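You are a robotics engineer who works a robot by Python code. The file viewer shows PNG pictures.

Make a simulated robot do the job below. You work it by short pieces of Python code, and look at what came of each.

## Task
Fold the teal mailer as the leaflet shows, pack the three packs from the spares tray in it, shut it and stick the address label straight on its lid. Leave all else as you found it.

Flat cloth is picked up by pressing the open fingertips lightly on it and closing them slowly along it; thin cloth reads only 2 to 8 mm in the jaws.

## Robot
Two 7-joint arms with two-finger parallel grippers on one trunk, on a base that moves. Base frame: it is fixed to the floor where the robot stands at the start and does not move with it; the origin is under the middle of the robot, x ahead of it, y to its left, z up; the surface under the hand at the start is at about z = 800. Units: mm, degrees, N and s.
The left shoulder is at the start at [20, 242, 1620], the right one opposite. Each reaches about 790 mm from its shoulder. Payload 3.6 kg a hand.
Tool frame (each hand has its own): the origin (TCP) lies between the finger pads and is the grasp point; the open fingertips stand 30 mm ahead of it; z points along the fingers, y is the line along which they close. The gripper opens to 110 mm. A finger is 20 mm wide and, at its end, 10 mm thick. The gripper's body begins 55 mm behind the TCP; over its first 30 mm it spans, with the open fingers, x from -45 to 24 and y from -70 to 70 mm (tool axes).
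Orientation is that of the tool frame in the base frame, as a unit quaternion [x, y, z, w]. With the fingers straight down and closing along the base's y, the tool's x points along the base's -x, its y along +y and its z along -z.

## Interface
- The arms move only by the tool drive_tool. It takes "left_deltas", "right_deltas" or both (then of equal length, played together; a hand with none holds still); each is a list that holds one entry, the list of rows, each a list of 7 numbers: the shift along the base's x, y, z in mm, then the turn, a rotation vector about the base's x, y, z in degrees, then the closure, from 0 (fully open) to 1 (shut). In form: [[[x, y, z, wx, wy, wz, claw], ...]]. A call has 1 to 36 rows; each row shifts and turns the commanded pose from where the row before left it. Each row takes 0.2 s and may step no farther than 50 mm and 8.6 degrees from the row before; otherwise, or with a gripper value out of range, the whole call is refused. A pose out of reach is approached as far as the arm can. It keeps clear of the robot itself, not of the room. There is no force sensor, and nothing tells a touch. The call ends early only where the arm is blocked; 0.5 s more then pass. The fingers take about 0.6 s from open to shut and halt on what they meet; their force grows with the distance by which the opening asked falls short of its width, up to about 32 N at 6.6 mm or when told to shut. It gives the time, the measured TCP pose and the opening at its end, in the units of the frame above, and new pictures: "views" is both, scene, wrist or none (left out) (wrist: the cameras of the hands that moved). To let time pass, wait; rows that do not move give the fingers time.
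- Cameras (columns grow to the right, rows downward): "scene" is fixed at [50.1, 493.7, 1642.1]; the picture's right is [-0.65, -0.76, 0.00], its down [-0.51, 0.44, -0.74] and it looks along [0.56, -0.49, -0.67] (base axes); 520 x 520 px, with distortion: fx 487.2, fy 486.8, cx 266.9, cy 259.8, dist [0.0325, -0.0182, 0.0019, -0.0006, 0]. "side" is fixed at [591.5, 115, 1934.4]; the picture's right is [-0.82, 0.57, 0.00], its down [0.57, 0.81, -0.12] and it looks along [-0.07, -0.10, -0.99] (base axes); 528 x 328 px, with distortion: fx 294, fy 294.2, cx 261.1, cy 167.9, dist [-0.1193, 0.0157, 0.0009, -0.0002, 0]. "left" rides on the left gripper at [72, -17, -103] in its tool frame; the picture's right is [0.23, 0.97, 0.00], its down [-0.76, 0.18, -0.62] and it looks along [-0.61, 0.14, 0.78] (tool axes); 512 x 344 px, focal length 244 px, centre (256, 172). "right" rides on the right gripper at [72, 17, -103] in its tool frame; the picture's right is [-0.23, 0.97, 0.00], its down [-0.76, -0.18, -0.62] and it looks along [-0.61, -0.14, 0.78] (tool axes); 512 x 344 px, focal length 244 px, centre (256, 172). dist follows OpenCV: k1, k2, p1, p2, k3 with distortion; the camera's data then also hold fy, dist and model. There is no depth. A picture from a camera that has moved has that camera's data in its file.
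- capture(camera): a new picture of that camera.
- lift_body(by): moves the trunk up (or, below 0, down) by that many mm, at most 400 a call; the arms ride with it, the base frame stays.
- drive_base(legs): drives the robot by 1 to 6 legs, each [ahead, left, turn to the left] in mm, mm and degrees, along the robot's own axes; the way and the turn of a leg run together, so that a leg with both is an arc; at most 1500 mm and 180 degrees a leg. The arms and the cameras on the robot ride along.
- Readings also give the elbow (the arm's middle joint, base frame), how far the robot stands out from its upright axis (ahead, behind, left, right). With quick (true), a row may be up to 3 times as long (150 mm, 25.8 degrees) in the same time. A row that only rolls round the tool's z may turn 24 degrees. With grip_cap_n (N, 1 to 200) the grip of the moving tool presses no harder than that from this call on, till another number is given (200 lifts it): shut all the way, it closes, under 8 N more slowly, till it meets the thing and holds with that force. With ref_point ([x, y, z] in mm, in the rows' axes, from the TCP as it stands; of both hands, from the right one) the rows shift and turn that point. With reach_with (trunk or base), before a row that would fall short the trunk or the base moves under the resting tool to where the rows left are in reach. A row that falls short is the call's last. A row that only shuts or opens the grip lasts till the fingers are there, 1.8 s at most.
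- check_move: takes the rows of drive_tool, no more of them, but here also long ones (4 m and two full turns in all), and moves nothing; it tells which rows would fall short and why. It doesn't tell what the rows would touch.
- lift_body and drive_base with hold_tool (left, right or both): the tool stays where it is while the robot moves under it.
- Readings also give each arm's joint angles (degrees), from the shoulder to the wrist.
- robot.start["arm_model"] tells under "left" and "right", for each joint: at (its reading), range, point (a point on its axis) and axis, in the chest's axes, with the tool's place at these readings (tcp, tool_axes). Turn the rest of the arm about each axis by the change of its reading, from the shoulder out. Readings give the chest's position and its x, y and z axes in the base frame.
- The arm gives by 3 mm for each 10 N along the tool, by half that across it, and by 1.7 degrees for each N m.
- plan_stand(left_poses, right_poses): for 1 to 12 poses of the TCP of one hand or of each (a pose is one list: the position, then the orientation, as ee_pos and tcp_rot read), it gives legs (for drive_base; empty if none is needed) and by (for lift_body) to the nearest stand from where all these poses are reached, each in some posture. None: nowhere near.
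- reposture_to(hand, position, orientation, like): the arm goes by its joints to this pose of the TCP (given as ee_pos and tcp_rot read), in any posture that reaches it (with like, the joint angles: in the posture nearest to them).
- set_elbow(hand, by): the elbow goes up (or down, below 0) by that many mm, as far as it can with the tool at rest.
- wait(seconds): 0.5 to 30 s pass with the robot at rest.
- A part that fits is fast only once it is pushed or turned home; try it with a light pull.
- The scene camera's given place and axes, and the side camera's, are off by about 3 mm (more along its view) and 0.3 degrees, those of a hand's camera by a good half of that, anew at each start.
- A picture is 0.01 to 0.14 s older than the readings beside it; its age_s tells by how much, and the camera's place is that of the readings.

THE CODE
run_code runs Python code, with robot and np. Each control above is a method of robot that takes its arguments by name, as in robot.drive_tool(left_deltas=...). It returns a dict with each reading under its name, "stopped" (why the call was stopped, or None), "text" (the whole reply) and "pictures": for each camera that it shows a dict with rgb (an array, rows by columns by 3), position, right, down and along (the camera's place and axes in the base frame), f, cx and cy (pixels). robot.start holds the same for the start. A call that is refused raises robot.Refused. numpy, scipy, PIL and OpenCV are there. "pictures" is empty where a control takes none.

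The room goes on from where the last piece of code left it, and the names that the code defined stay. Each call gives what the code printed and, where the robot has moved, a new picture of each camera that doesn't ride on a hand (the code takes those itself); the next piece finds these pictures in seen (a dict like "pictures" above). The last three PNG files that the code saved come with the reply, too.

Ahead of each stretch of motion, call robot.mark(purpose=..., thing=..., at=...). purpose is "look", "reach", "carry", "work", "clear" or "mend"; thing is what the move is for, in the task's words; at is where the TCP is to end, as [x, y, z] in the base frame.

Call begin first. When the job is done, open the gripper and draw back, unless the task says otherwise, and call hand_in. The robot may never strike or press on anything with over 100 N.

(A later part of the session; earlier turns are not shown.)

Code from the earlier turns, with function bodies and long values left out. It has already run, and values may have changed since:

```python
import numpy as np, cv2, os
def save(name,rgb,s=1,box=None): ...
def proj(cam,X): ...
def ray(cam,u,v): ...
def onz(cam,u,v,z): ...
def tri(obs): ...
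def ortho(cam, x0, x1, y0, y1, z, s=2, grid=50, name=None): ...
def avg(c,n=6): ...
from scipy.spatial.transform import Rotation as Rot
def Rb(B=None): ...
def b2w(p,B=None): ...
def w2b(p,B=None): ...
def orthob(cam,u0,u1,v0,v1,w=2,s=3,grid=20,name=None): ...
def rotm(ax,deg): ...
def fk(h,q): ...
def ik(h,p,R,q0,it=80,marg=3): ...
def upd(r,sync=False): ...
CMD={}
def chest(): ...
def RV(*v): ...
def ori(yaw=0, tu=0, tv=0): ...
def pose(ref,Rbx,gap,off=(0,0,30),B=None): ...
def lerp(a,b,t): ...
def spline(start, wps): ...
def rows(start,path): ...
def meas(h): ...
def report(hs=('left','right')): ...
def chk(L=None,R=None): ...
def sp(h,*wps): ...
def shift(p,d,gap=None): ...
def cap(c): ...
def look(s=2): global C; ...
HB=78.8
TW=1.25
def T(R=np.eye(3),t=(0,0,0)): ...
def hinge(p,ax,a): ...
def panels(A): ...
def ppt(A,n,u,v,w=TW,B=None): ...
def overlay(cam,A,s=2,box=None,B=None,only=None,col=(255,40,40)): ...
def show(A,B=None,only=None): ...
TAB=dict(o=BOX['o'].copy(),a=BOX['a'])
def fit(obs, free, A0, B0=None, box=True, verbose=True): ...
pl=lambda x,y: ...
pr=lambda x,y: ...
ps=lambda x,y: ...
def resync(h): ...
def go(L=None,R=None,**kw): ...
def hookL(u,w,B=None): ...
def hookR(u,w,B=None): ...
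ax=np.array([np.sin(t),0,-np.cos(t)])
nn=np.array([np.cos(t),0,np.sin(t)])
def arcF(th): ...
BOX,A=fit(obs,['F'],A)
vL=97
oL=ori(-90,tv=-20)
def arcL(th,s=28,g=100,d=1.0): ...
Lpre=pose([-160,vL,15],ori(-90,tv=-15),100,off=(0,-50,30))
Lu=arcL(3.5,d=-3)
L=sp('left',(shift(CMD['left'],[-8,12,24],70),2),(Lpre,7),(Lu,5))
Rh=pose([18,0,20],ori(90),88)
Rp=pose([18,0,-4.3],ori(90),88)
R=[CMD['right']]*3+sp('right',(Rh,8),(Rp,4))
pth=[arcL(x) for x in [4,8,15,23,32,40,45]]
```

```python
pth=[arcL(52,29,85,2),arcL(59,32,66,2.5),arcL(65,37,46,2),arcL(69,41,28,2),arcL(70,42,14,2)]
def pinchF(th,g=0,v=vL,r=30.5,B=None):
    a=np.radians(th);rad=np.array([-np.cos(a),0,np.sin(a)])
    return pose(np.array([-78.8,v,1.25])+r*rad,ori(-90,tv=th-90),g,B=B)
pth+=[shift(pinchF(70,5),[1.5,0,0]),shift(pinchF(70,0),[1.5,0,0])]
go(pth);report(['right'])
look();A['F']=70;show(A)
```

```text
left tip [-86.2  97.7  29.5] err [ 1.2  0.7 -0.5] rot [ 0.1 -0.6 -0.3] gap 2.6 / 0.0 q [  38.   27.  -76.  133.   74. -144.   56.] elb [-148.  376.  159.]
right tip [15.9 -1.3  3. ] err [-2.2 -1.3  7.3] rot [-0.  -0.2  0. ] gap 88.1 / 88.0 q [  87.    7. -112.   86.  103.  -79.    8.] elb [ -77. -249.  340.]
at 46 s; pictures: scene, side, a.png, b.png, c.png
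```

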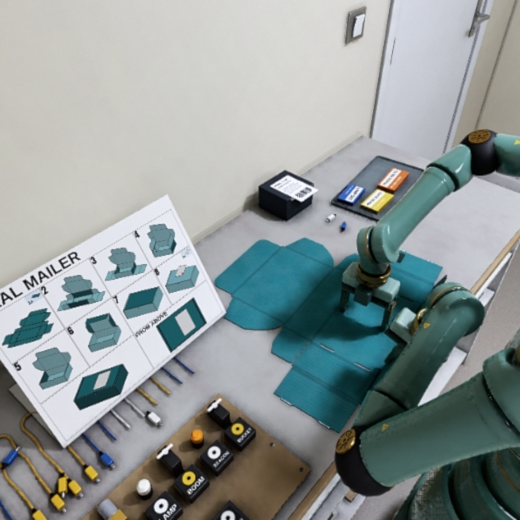

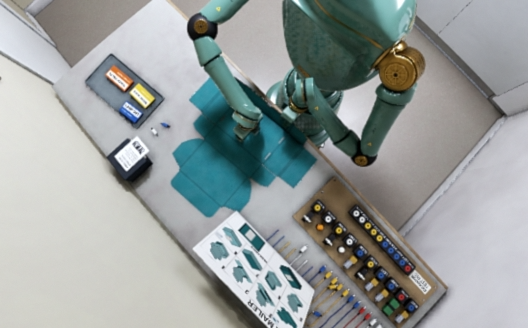

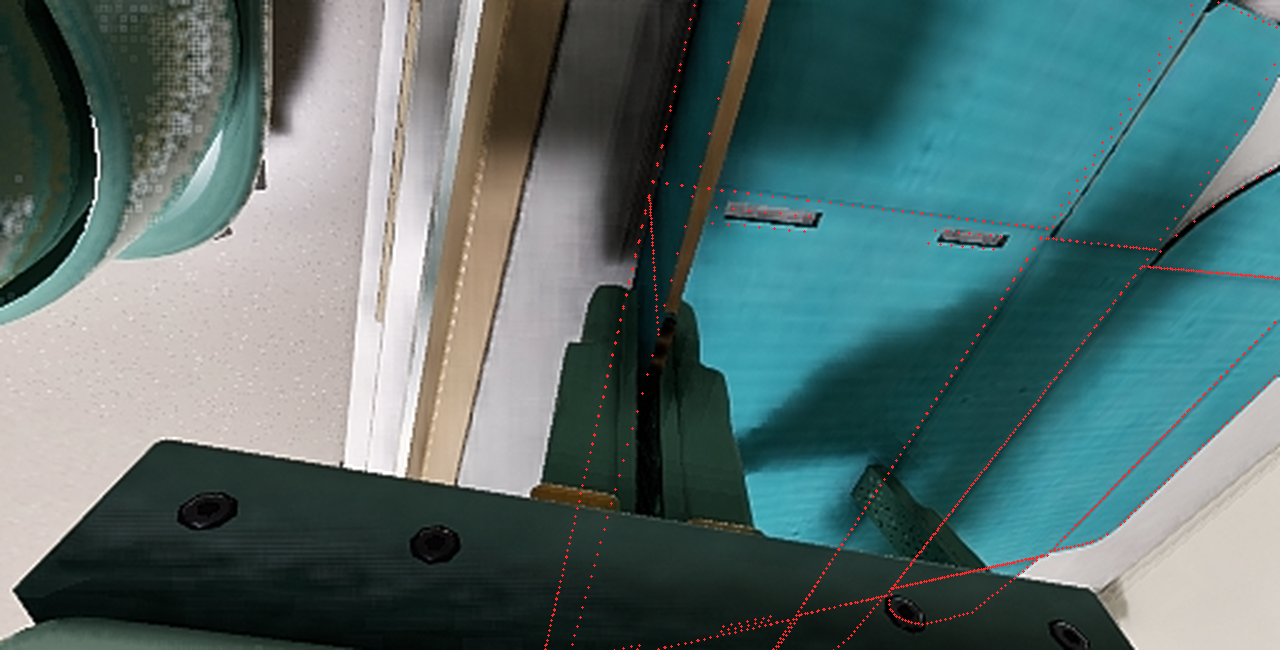

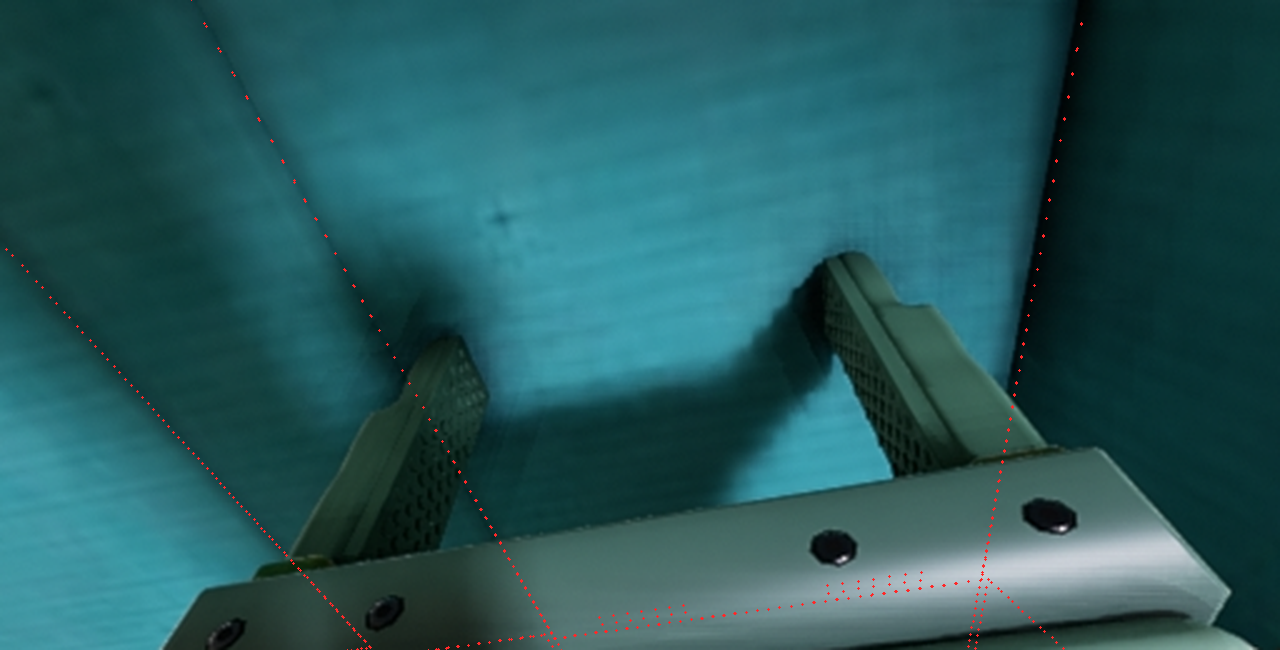

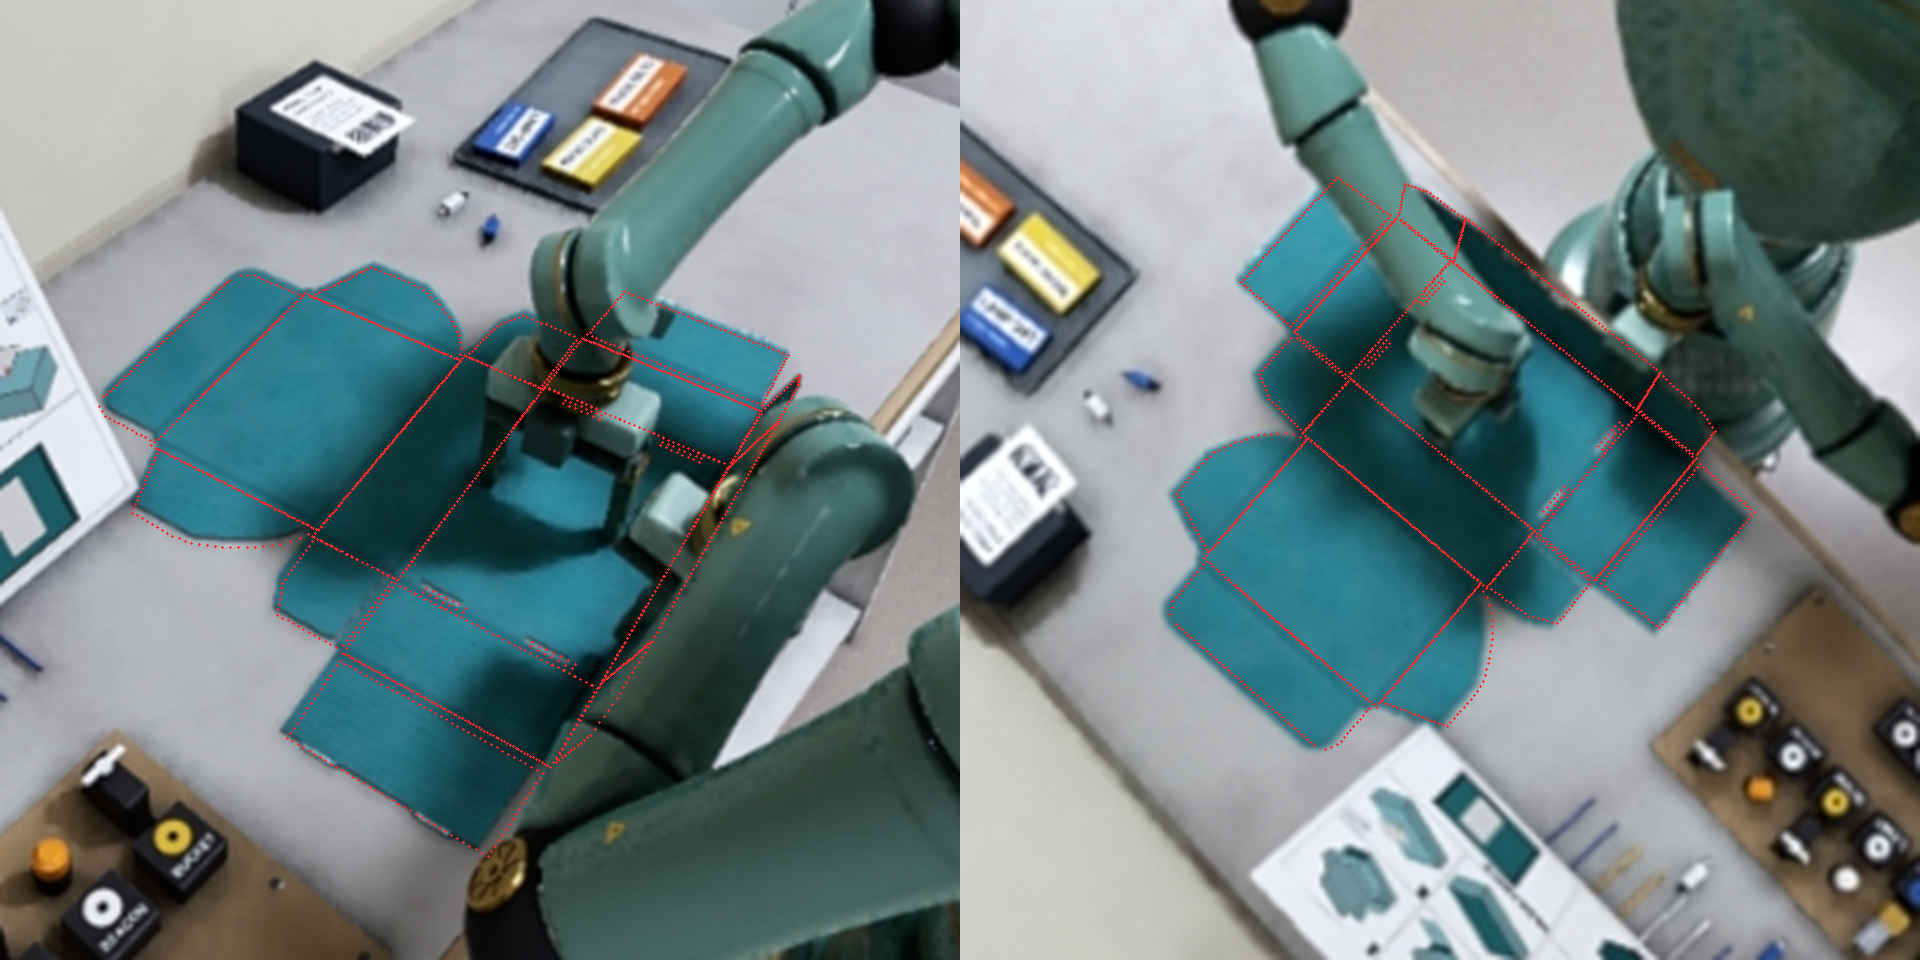

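```python
def Rb(B=None):
    B=B or BOX
    return B['R'] if 'R' in B else Rot.from_euler('z',B['a'],degrees=True).as_matrix()
def rotabout(p,pt,axis,deg,gap=None):
    R=rotm(axis,deg);return [pt+R@(p[0]-pt),R@p[1],p[2] if gap is None else 1-gap/110.]
def frame(pin_tab,yaw,roll=0,pitch=0,pin=(-78.8,97,1.25)):
    R=Rb(TAB)@RV(0,0,yaw)@RV(-roll,0,0)@RV(0,-pitch,0)
    return dict(R=R,o=b2w(pin_tab,TAB)-R@np.array(pin),a=TAB['a']+yaw)
def earR(th,B,back=0,g=0,al=22,camup=False,r=35,s=22):
    # pinch on rear right ear; th = back wall angle
    a=np.radians(al);z=np.array([-np.sin(a),np.cos(a),0]);x=np.array([-np.cos(a),-np.sin(a),0])*(-1 if camup else 1)
    Rt=np.column_stack([x,np.cross(z,x),z]);tip=np.array([78.8+r,-119.3-s,1.25])-back*z
    M=hinge([HB,0,TW],[0,-1,0],th)
    return pose(M[:3,:3]@tip+M[:3,3],M[:3,:3]@Rt,g,B=B)
BA=frame([-145,89,50],-10,roll=12)
print([np.round(w2b(b2w(p,BA),TAB)) for p in [(114,-144,0),(74,272,0),(-74,272,0),(373,-107,0),(373,107,0),(277,177,0),(-74,-272,0)]])
up=shift(CMD['right'],[0,-30,60])
for cu in (False,True):
    pre=earR(0,BA,back=85,g=70,camup=cu)
    R=sp('right',(up,2),(pre,14))+[earR(0,BA,g=70,camup=cu)]+[earR(x,BA,camup=cu) for x in range(0,121,12)]
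    print(cu);chk(R=R)
```

```text
[array([   4., -177.,   99.]), array([ 35., 231.,  12.]), array([-111.,  256.,   12.]), array([ 265., -186.,   91.]), array([302.,  20.,  47.]), array([219., 104.,  32.]), array([-203., -268.,  125.])]
False
right 28 max step 85.0 12.1
right hand would fall short: row 14, 15, 16 (row 14: joint 5 at its end (1 is at the shoulder); short by 7.0 mm and 3.0 degrees; another posture of the arm reaches the last pose; with reach_with the robot looks for a place from which the rows are in reach)
True
right 28 max step 85.0 12.2
right hand would fall short: row 26, 27, 28 (row 26: joint 6, 7 at its end (1 is at the shoulder); short by 4.0 mm and 4.0 degrees; another posture of the arm reaches the last pose; with reach_with the robot looks for a place from which the rows are in reach)
at 46 s; pictures: scene, side
```

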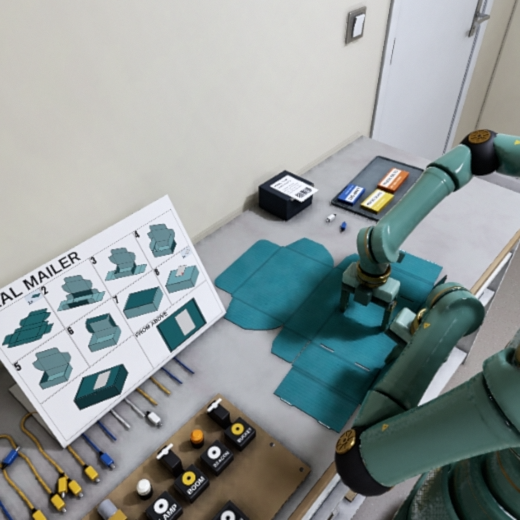

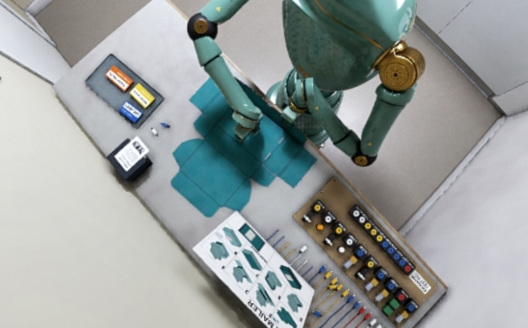

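```python
for yaw,roll,al,back in [(-10,12,22,60),(-14,12,22,70),(-10,18,22,70),(-14,16,20,75)]:
    BA=frame([-145,89,20+170*np.sin(np.radians(roll))],yaw,roll=roll)
    pre=earR(0,BA,back=back,g=70,al=al)
    R=sp('right',(up,2),(pre,14))+[earR(0,BA,g=70,al=al)]+[earR(x,BA,al=al) for x in range(0,125,12)]
    print(yaw,roll,al,back);chk(R=R)
```

```text
-10 12 22 60
right 28 max step 60.0 12.1
every row is in reach
-14 12 22 70
right 28 max step 70.0 12.3
every row is in reach
-10 18 22 70
right 28 max step 70.0 12.0
every row is in reach
-14 16 20 75
right 28 max step 75.0 12.3
every row is in reach
at 46 s; pictures: scene, side
```

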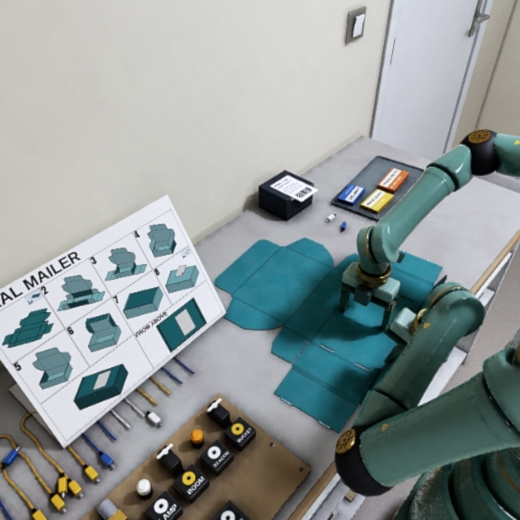

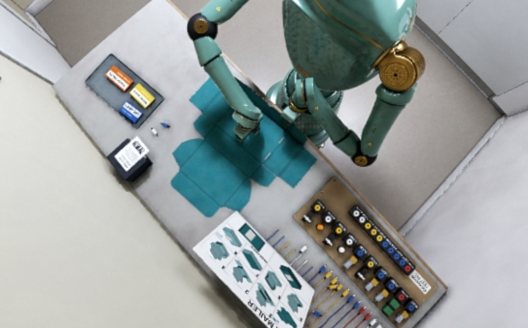

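```python
BA=frame([-145,89,62],-14,roll=14)
pre=earR(0,BA,back=70,g=70)
mid=lerp(up,pre,0.6);mid[0]=b2w([-20,-260,210],TAB)
L0=list(CMD['left']);hp=L0[0]+L0[1]@[0,0,60.3];vax=Rb()[:,1]
Lseq=[L0]*3+[rotabout(L0,hp,vax,d) for d in [3,9,16,24,32,39,44,47,47]]
R=sp('right',(up,3),(mid,9))
chk(Lseq,R)
robot.mark(purpose='work',thing='front wall of the teal mailer',at=[float(x) for x in Lseq[-1][0]])
go(Lseq,R)
BOX['o']=b2w([2.3,0,0])
look();A['F']=117;show(A)
```

```text
left 12 max step 8.4 8.0
right 12 max step 40.2 11.5
every row is in reach
Traceback (most recent call last):
  File "code35", line 10, in <module>
    go(Lseq,R)
    ~~^^^^^^^^
  File "code23", line 6, in go
    ok=_go(L,R,**kw)
  File "code11", line 56, in go
    r=upd(robot.drive_tool(**args,**kw))
          ~~~~~~~~~~~~~~~~^^^^^^^^^^^^^
Refused: row 6 steps farther than a row can; nothing moved
at 46 s; pictures: scene, side
```

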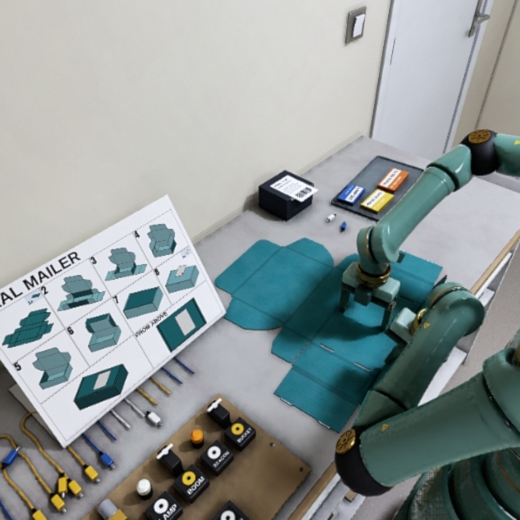

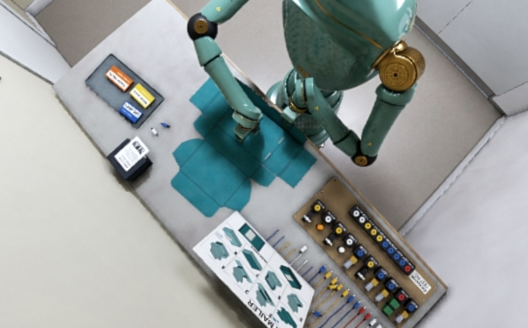

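```python
def retime(L,R,ms=46,mr=8.1):
    n=max(len(L or []),len(R or []));ps={h:[CMD[h]]+p+[p[-1]]*(n-len(p)) for h,p in(('left',L),('right',R)) if p}
    f=np.ones(n)
    for h,p in ps.items():
        rw=np.array(rows(p[0],p[1:]));f=np.maximum(f,np.maximum(np.linalg.norm(rw[:,:3],axis=1)/ms,np.linalg.norm(rw[:,3:6],axis=1)/mr))
    if f.max()<=1.0: return L,R
    Tt=np.r_[0,np.cumsum(f)];N=int(np.ceil(Tt[-1]));out={}
    for h,p in ps.items():
        o=[]
        for t in np.linspace(0,Tt[-1],N+1)[1:]:
            i=min(np.searchsorted(Tt,t-1e-9)-1,n-1);o.append(lerp(p[i],p[i+1],min(1,(t-Tt[i])/f[i])))
        out[h]=o
    return out.get('left'),out.get('right')
_go2=go
def go(L=None,R=None,**kw):
    L,R=retime(L,R);return _go2(L,R,**kw)
go(Lseq,R)
BOX['o']=b2w([2.3,0,0])
look();A['F']=117;show(A)
```

```text
left tip [-60.9  95.2  28. ] err [ 2.7 -1.9 -0.4] rot [ 0.1 -0.1  0. ] gap 2.6 / 0.0 q [  51.   24.  -63.   98.  127. -136.   35.] elb [-91. 357. 204.]
right tip [   0.7 -246.6  188.1] err [-2.  -0.8 -2.3] rot [-0.2  0.1  0.2] gap 77.5 / 77.2 q [  72.   53.  -64.   81.  164. -119.   21.] elb [-215. -455.  330.]
at 49 s; pictures: scene, side, a.png, b.png, c.png
```

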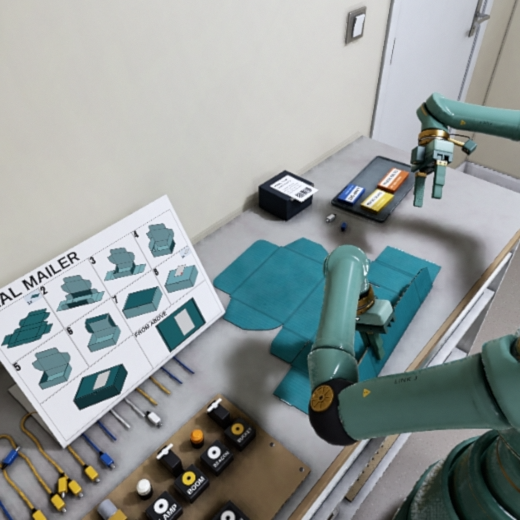

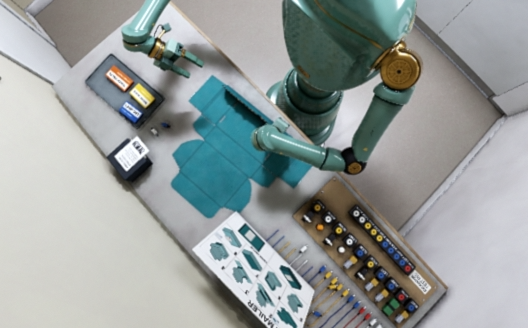

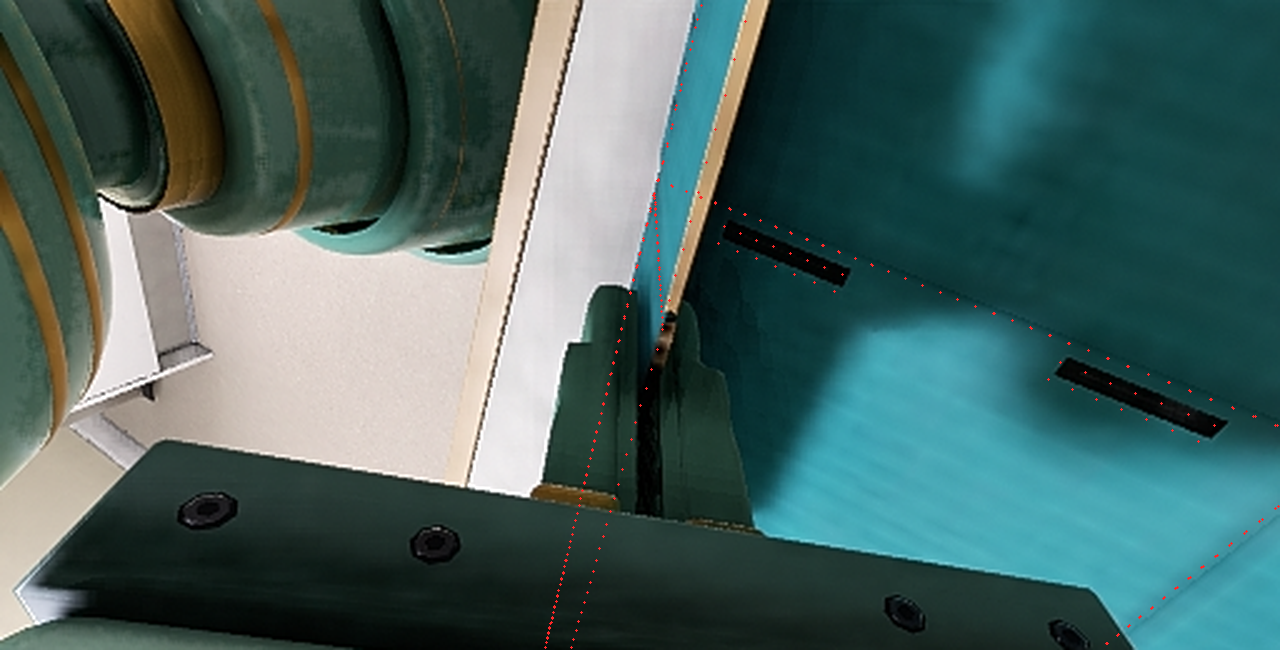

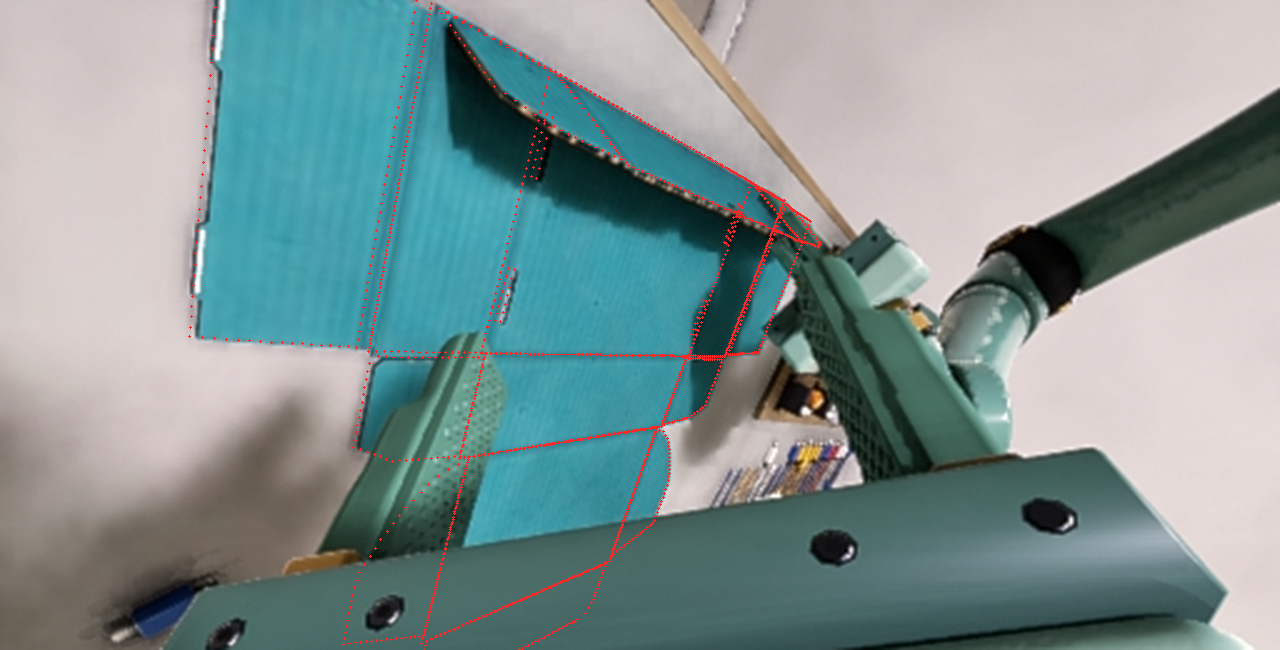

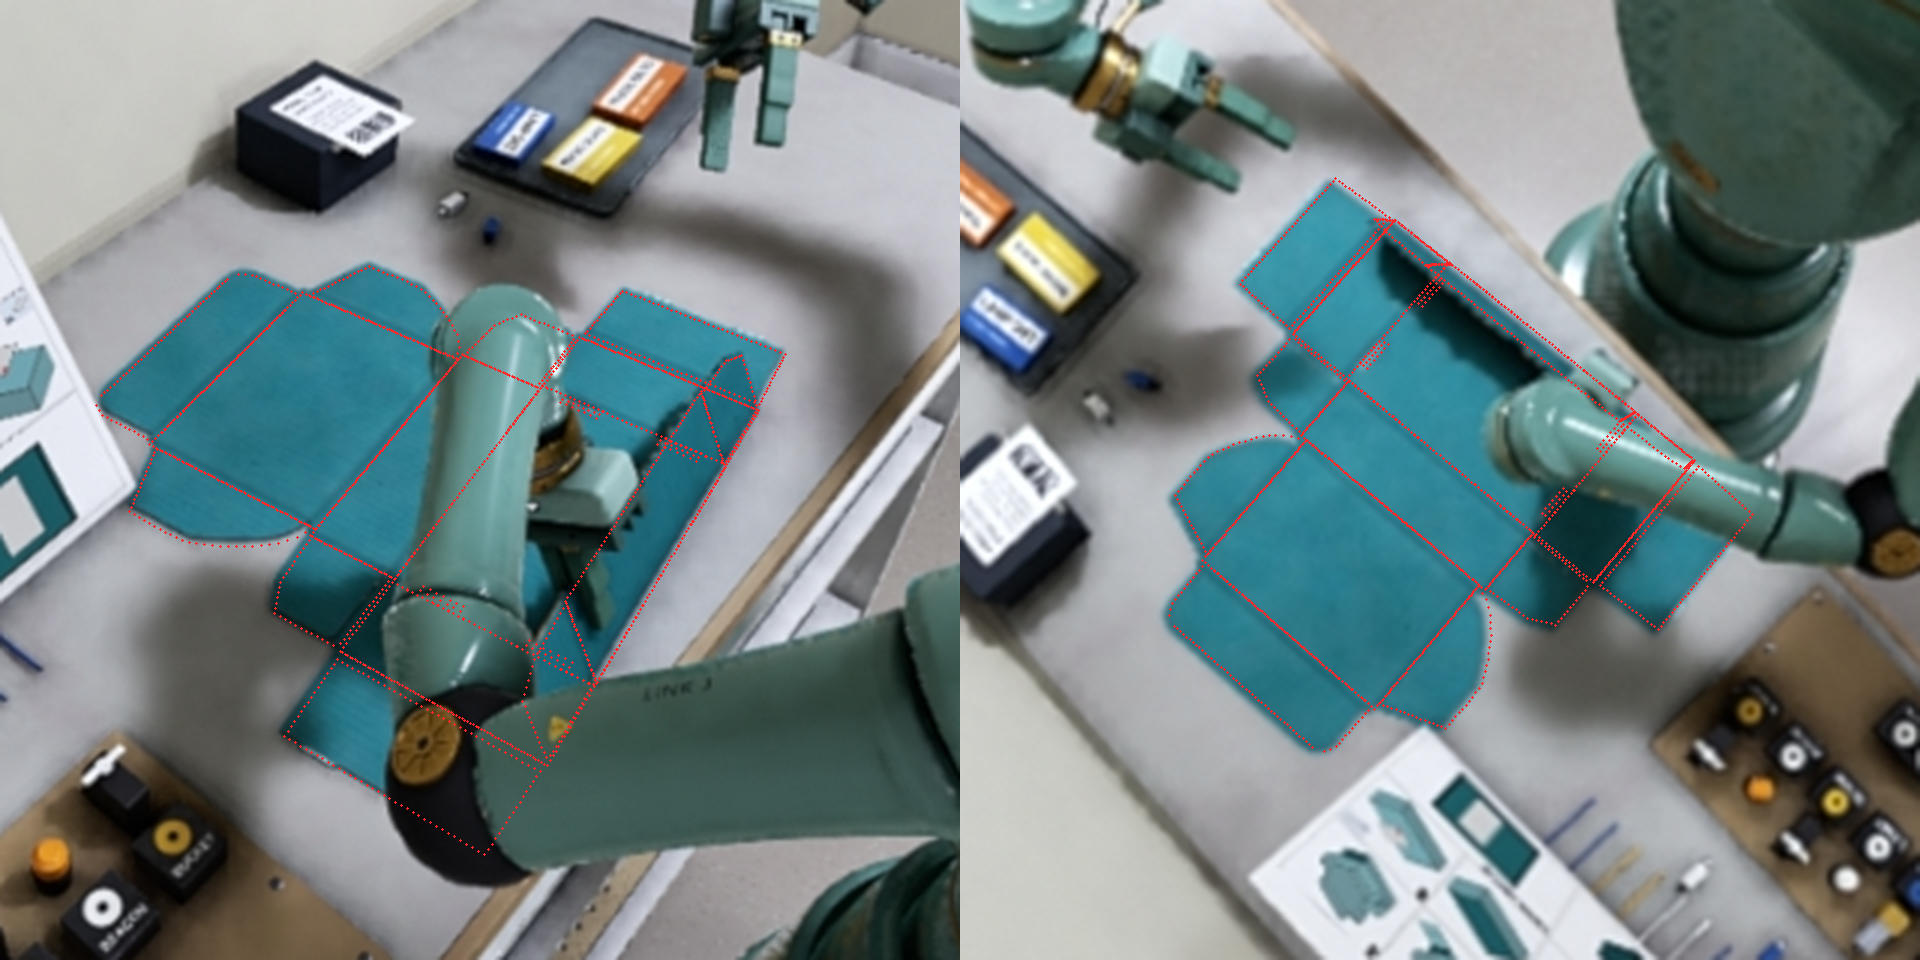

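```python
Lseq=[rotabout(L0,hp,vax,d,g) for d,g in [(44,3),(38,10),(31,18),(24,24),(20,26)]]
go(Lseq)
look();A['F']=90;show(A)
```

```text
left tip [-77.6  97.2  30.4] err [ 1.9  0.2 -1.3] rot [-0.  -0.3  0. ] gap 25.6 / 26.0 q [  44.   27.  -66.  123.   99. -138.   48.] elb [-123.  377.  181.]
at 52 s; pictures: scene, side, a.png, b.png, c.png
```

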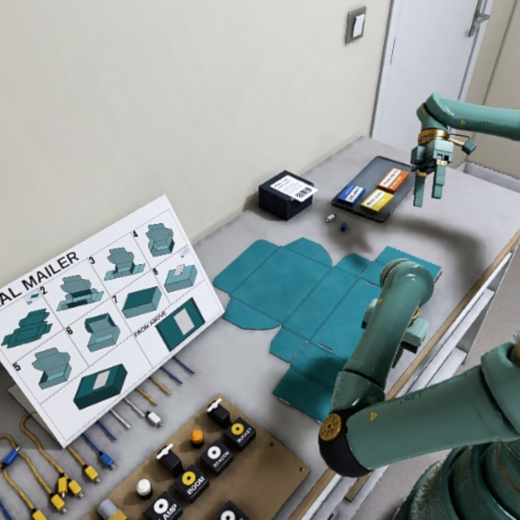

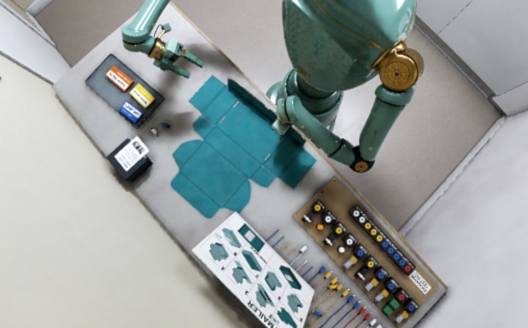

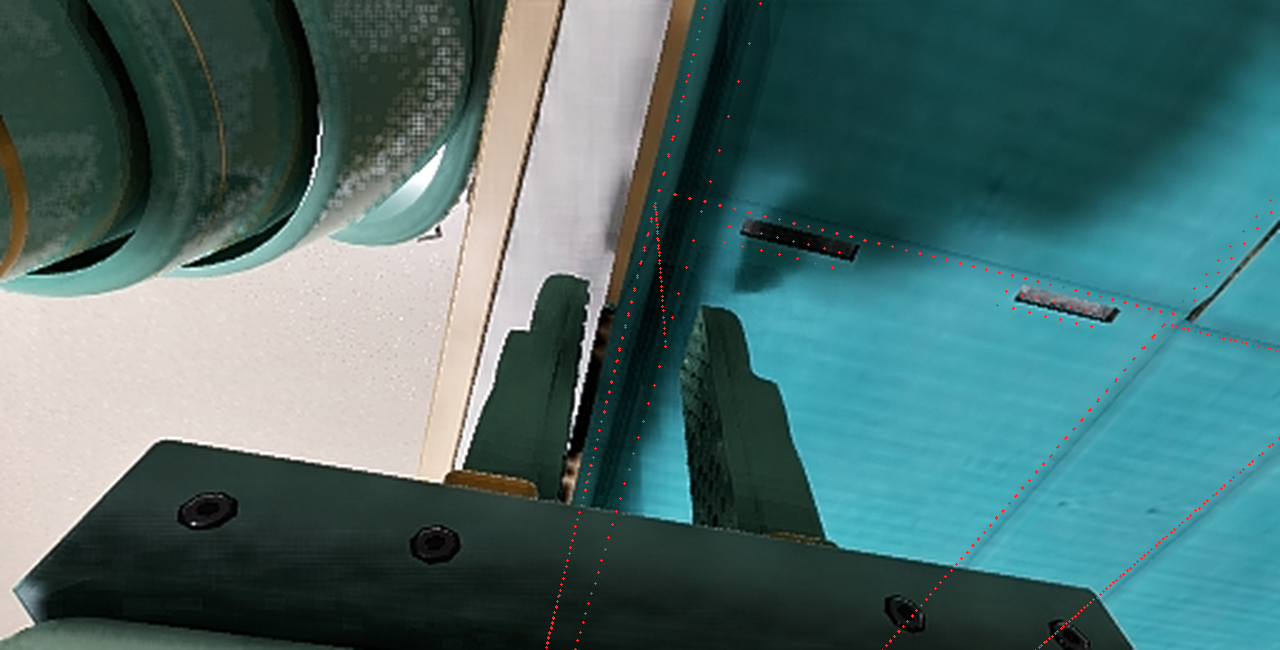

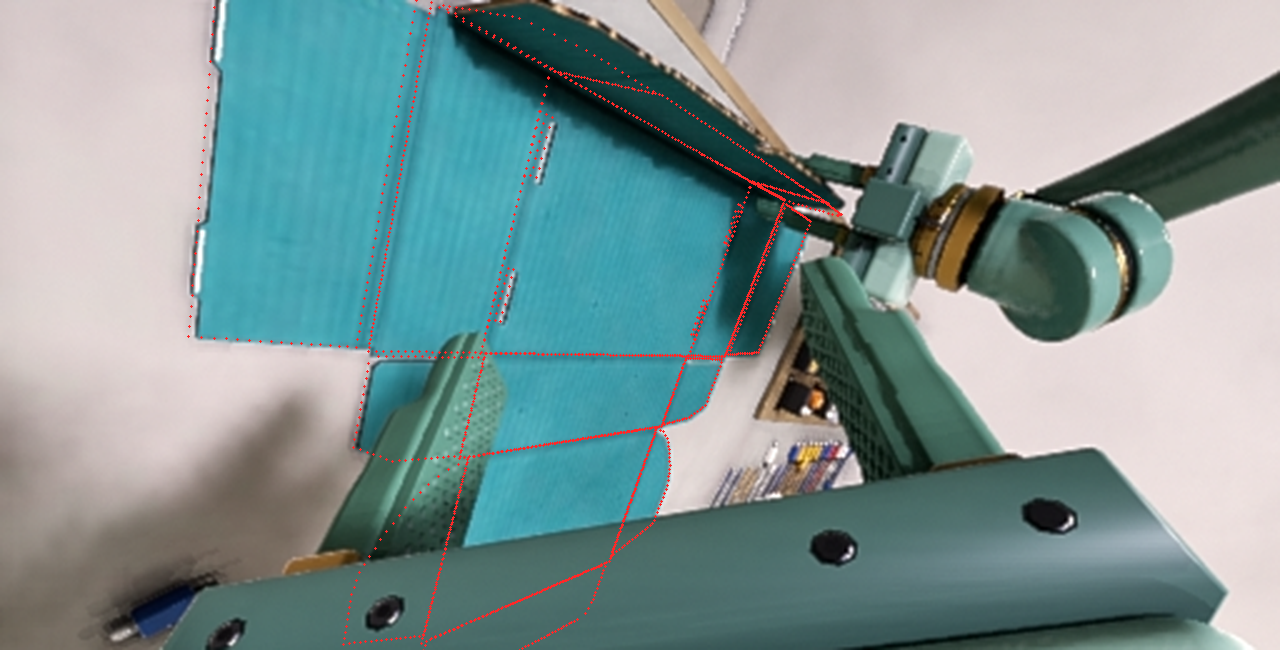

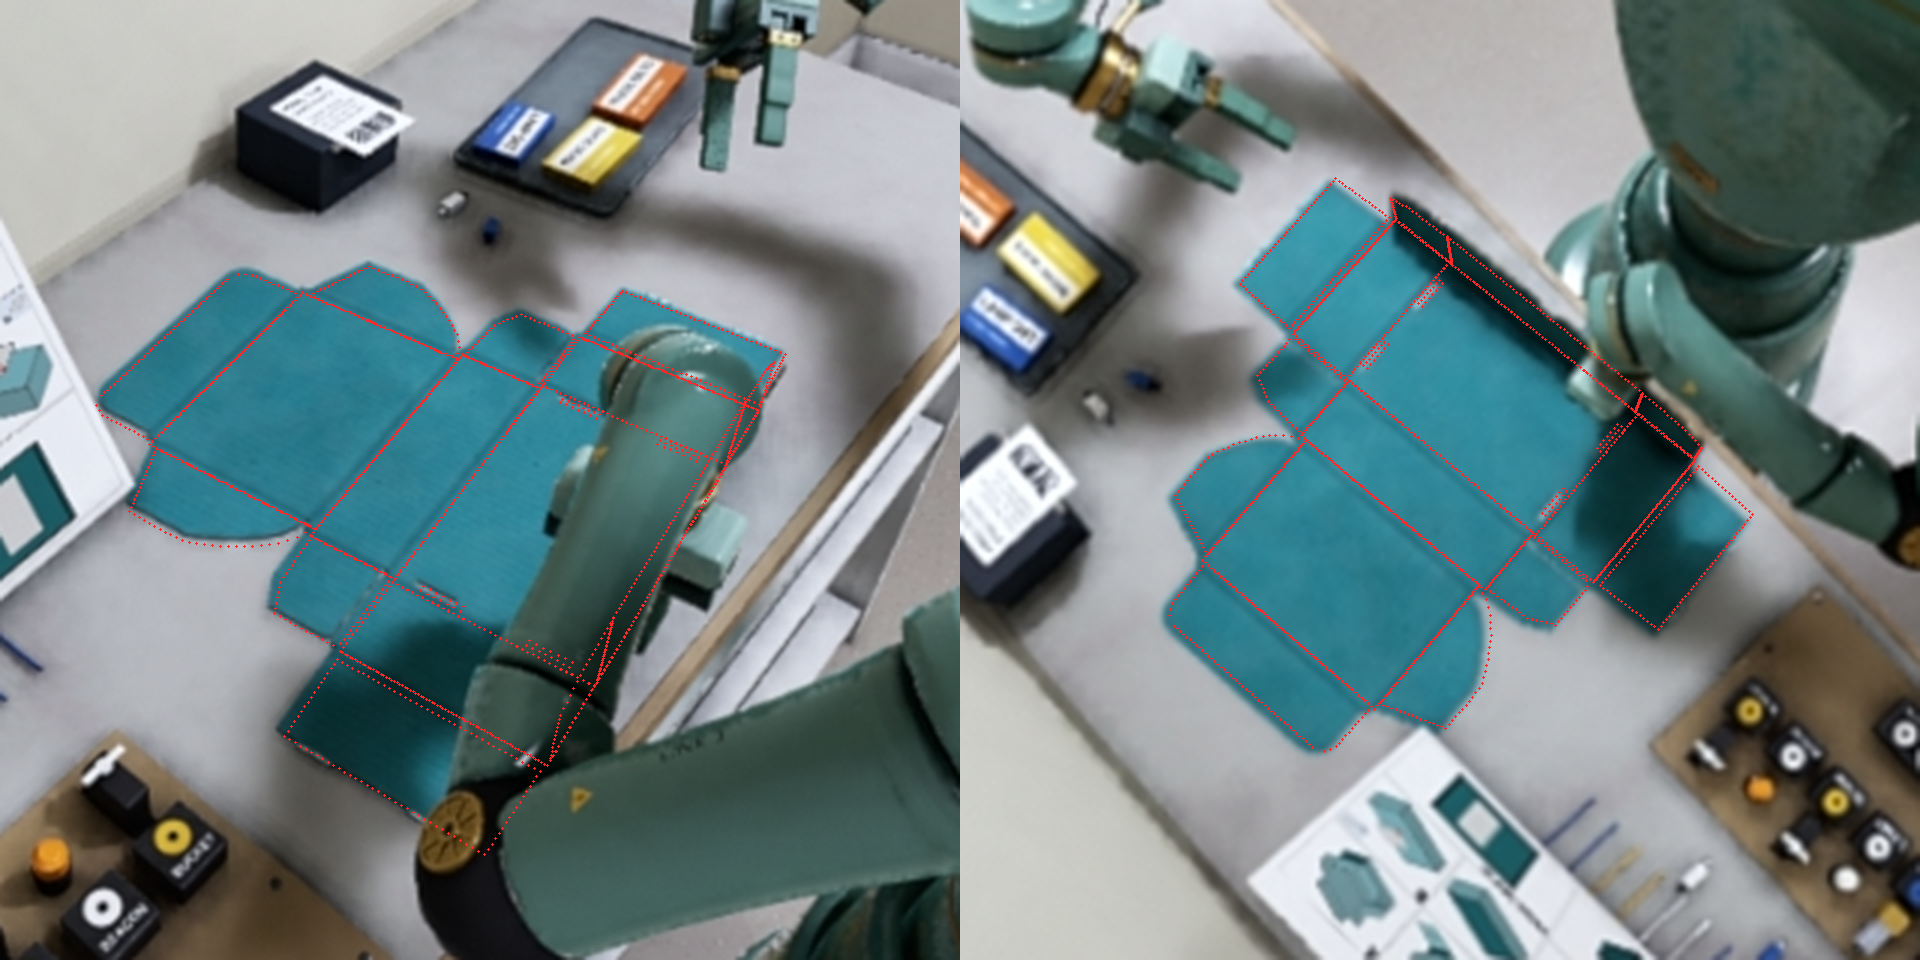

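```python
go([shift(CMD['left'],[0,0,0],75)])
look();A['F']=75;show(A)
```

```text
left tip [-77.8  97.5  30.6] err [ 1.7  0.5 -1.1] rot [ 0.1 -0.3 -0.1] gap 75.6 / 75.0 q [  44.   27.  -66.  123.   99. -138.   48.] elb [-124.  376.  179.]
at 53 s; pictures: scene, side, a.png, b.png, c.png
```

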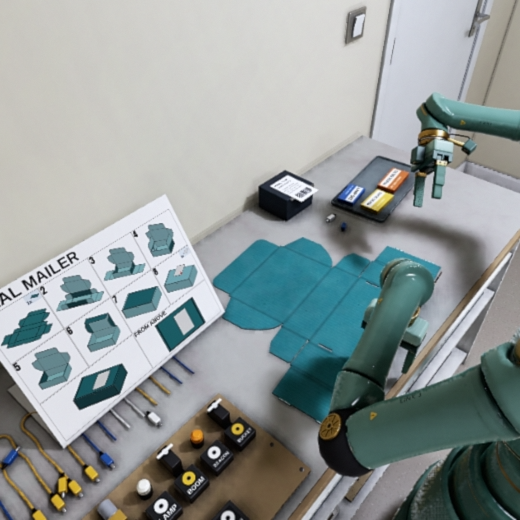

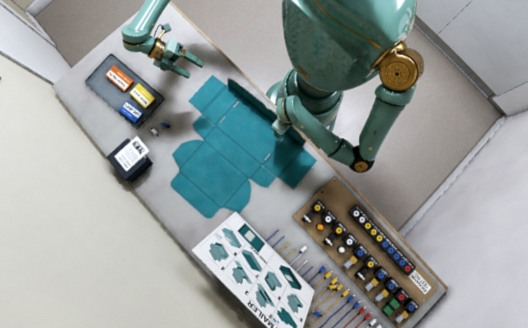

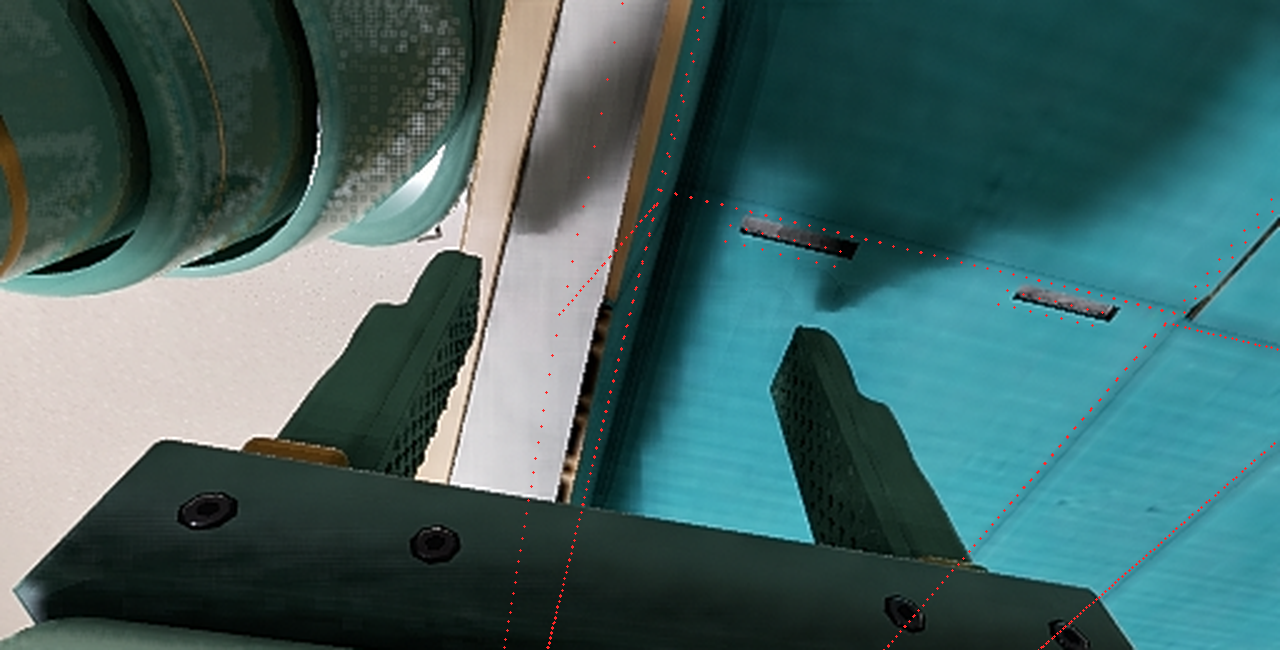

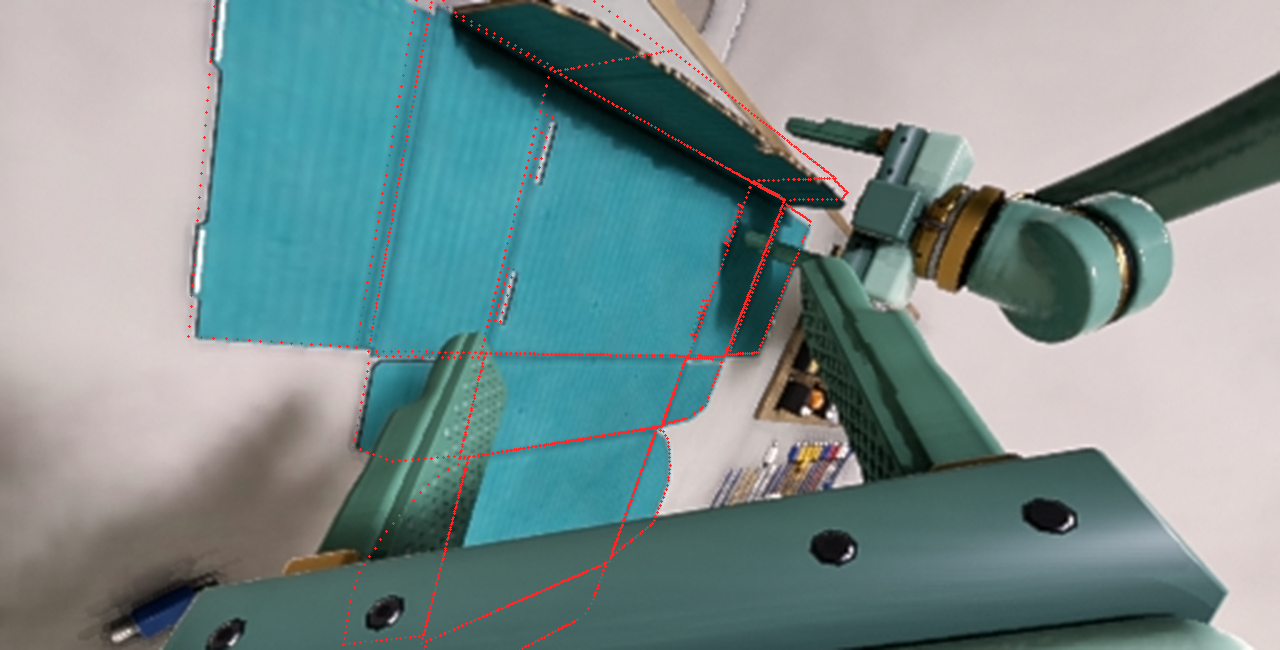

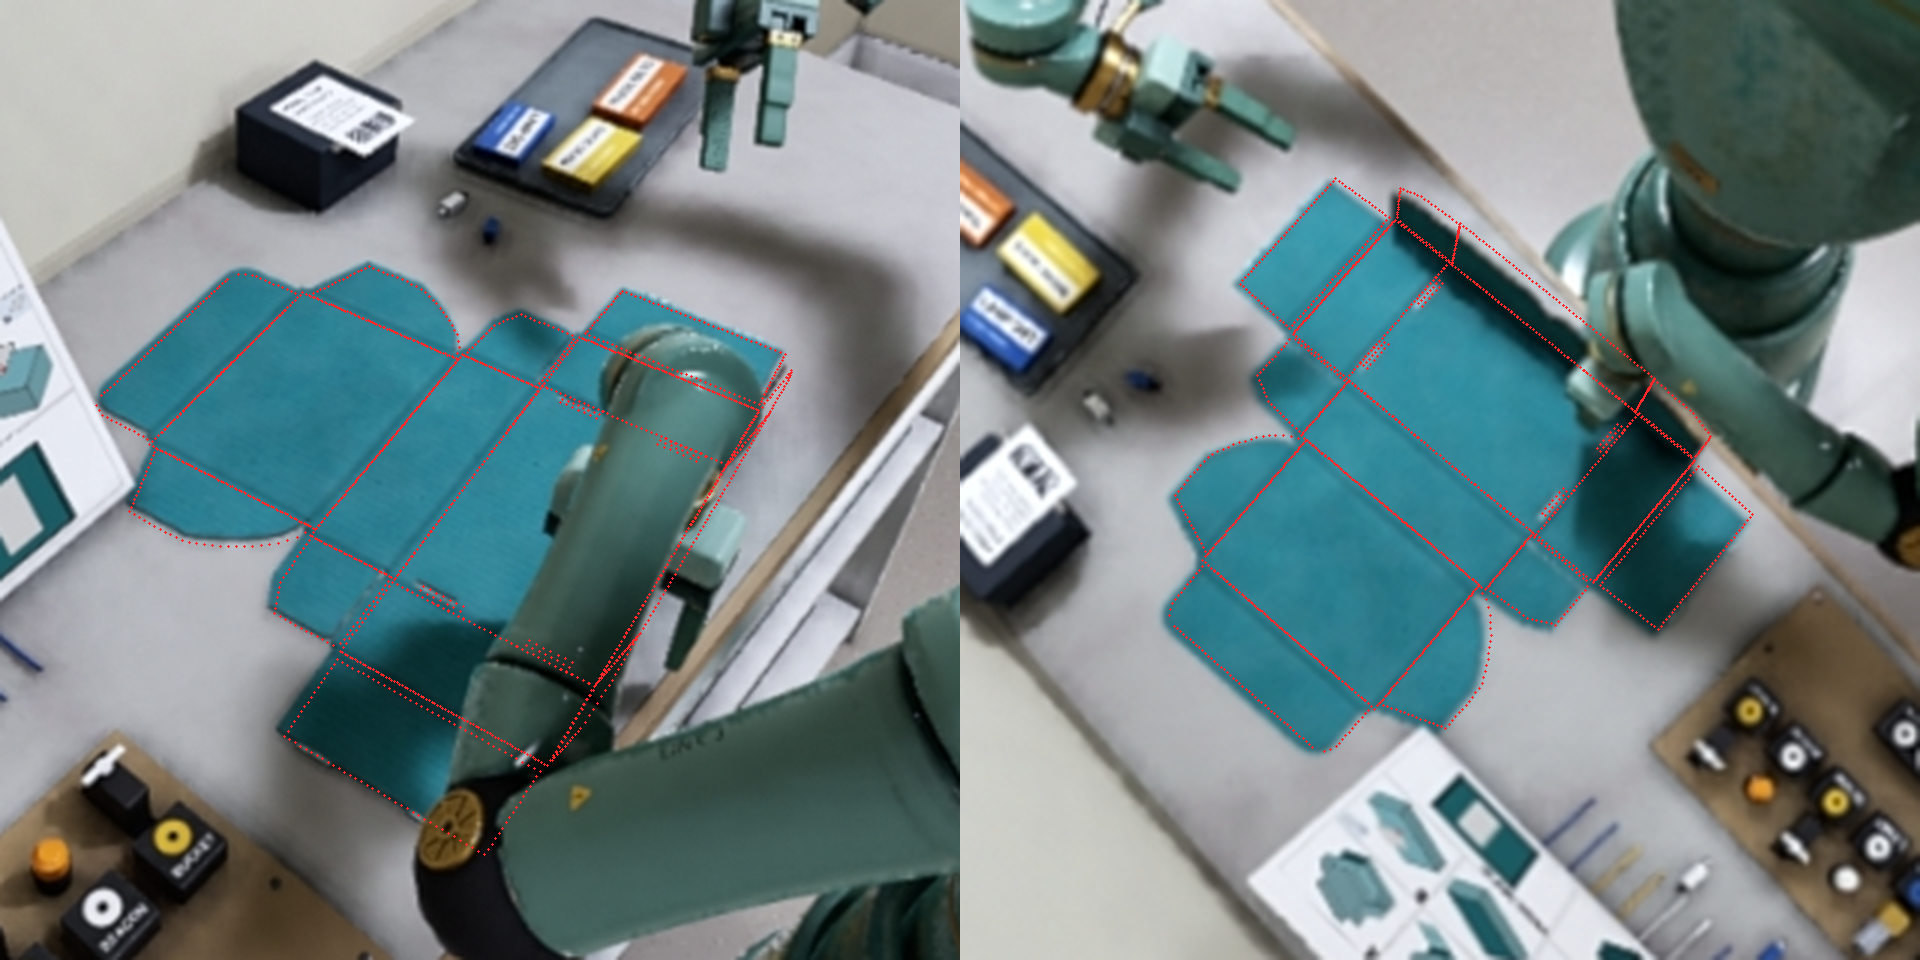

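```python
obs=[(*pl(741,234),'base',-58,113.5),(*pl(854,262),'base',-26,113.5),(*pl(1014,300),'base',26,113.5),(*pl(1111,323),'base',58,113.5),(*pl(608,304),'F',-151.3,119.3,1.25)]
Bl,Al=fit(obs,['F'],A)
obs=[(*pr(197,337),'iR',73.5,-272.3),(*pr(553,123),'base',-58,-115.7),(*pr(539,183),'base',-26,-115.7),(*pr(513,271),'base',26,-115.7),(*pr(502,322),'base',58,-115.7),(*pr(640,48),'F',-151.3,-119.3,1.25),(*pr(456,11),'eFR',-85,-193.5,1.25)]
Br,Ar=fit(obs,['F'],A)
```

```text
box in table frame [-60.6   6.4] yaw 6.54 {'F': np.float64(78.1)} res mm [[0.4, -0.1], [-0.7, -0.5], [0.6, 0.1], [-0.2, 0.2], [-0.1, 0.3]]
box in table frame [-59.7   7. ] yaw 6.51 {'F': np.float64(71.5)} res mm [[-0.1, 0.5], [0.7, -0.5], [-0.2, -0.4], [1.1, 1.1], [-0.4, 1.6], [16.4, 0.2], [-2.2, -1.7]]
at 53 s; pictures: none, as the robot has not moved
```

```python
BOX=dict(o=(Bl['o']+Br['o'])/2,a=(Bl['a']+Br['a'])/2)
oc=[-1.5,0,1.0]
pf=lambda th,g=0,B=None:shift(pinchF(th,g,v=95,r=29,B=B),oc)
go([pf(86,50),pf(82,25),pf(80,6),pf(80,0),pf(80,0)]+[pf(x) for x in [84,92,100,108,116,123,127,128,128,125,118,110,102,95,91,90]])
look();A['F']=90;show(A)
```

```text
left tip [-79.1  94.1  31.7] err [ 1.1 -0.9  0.5] rot [-0.2 -0.1  0.2] gap 2.7 / 0.0 q [  44.   28.  -66.  122.   99. -137.   47.] elb [-128.  373.  186.]
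at 58 s; pictures: scene, side, a.png, b.png, c.png
```

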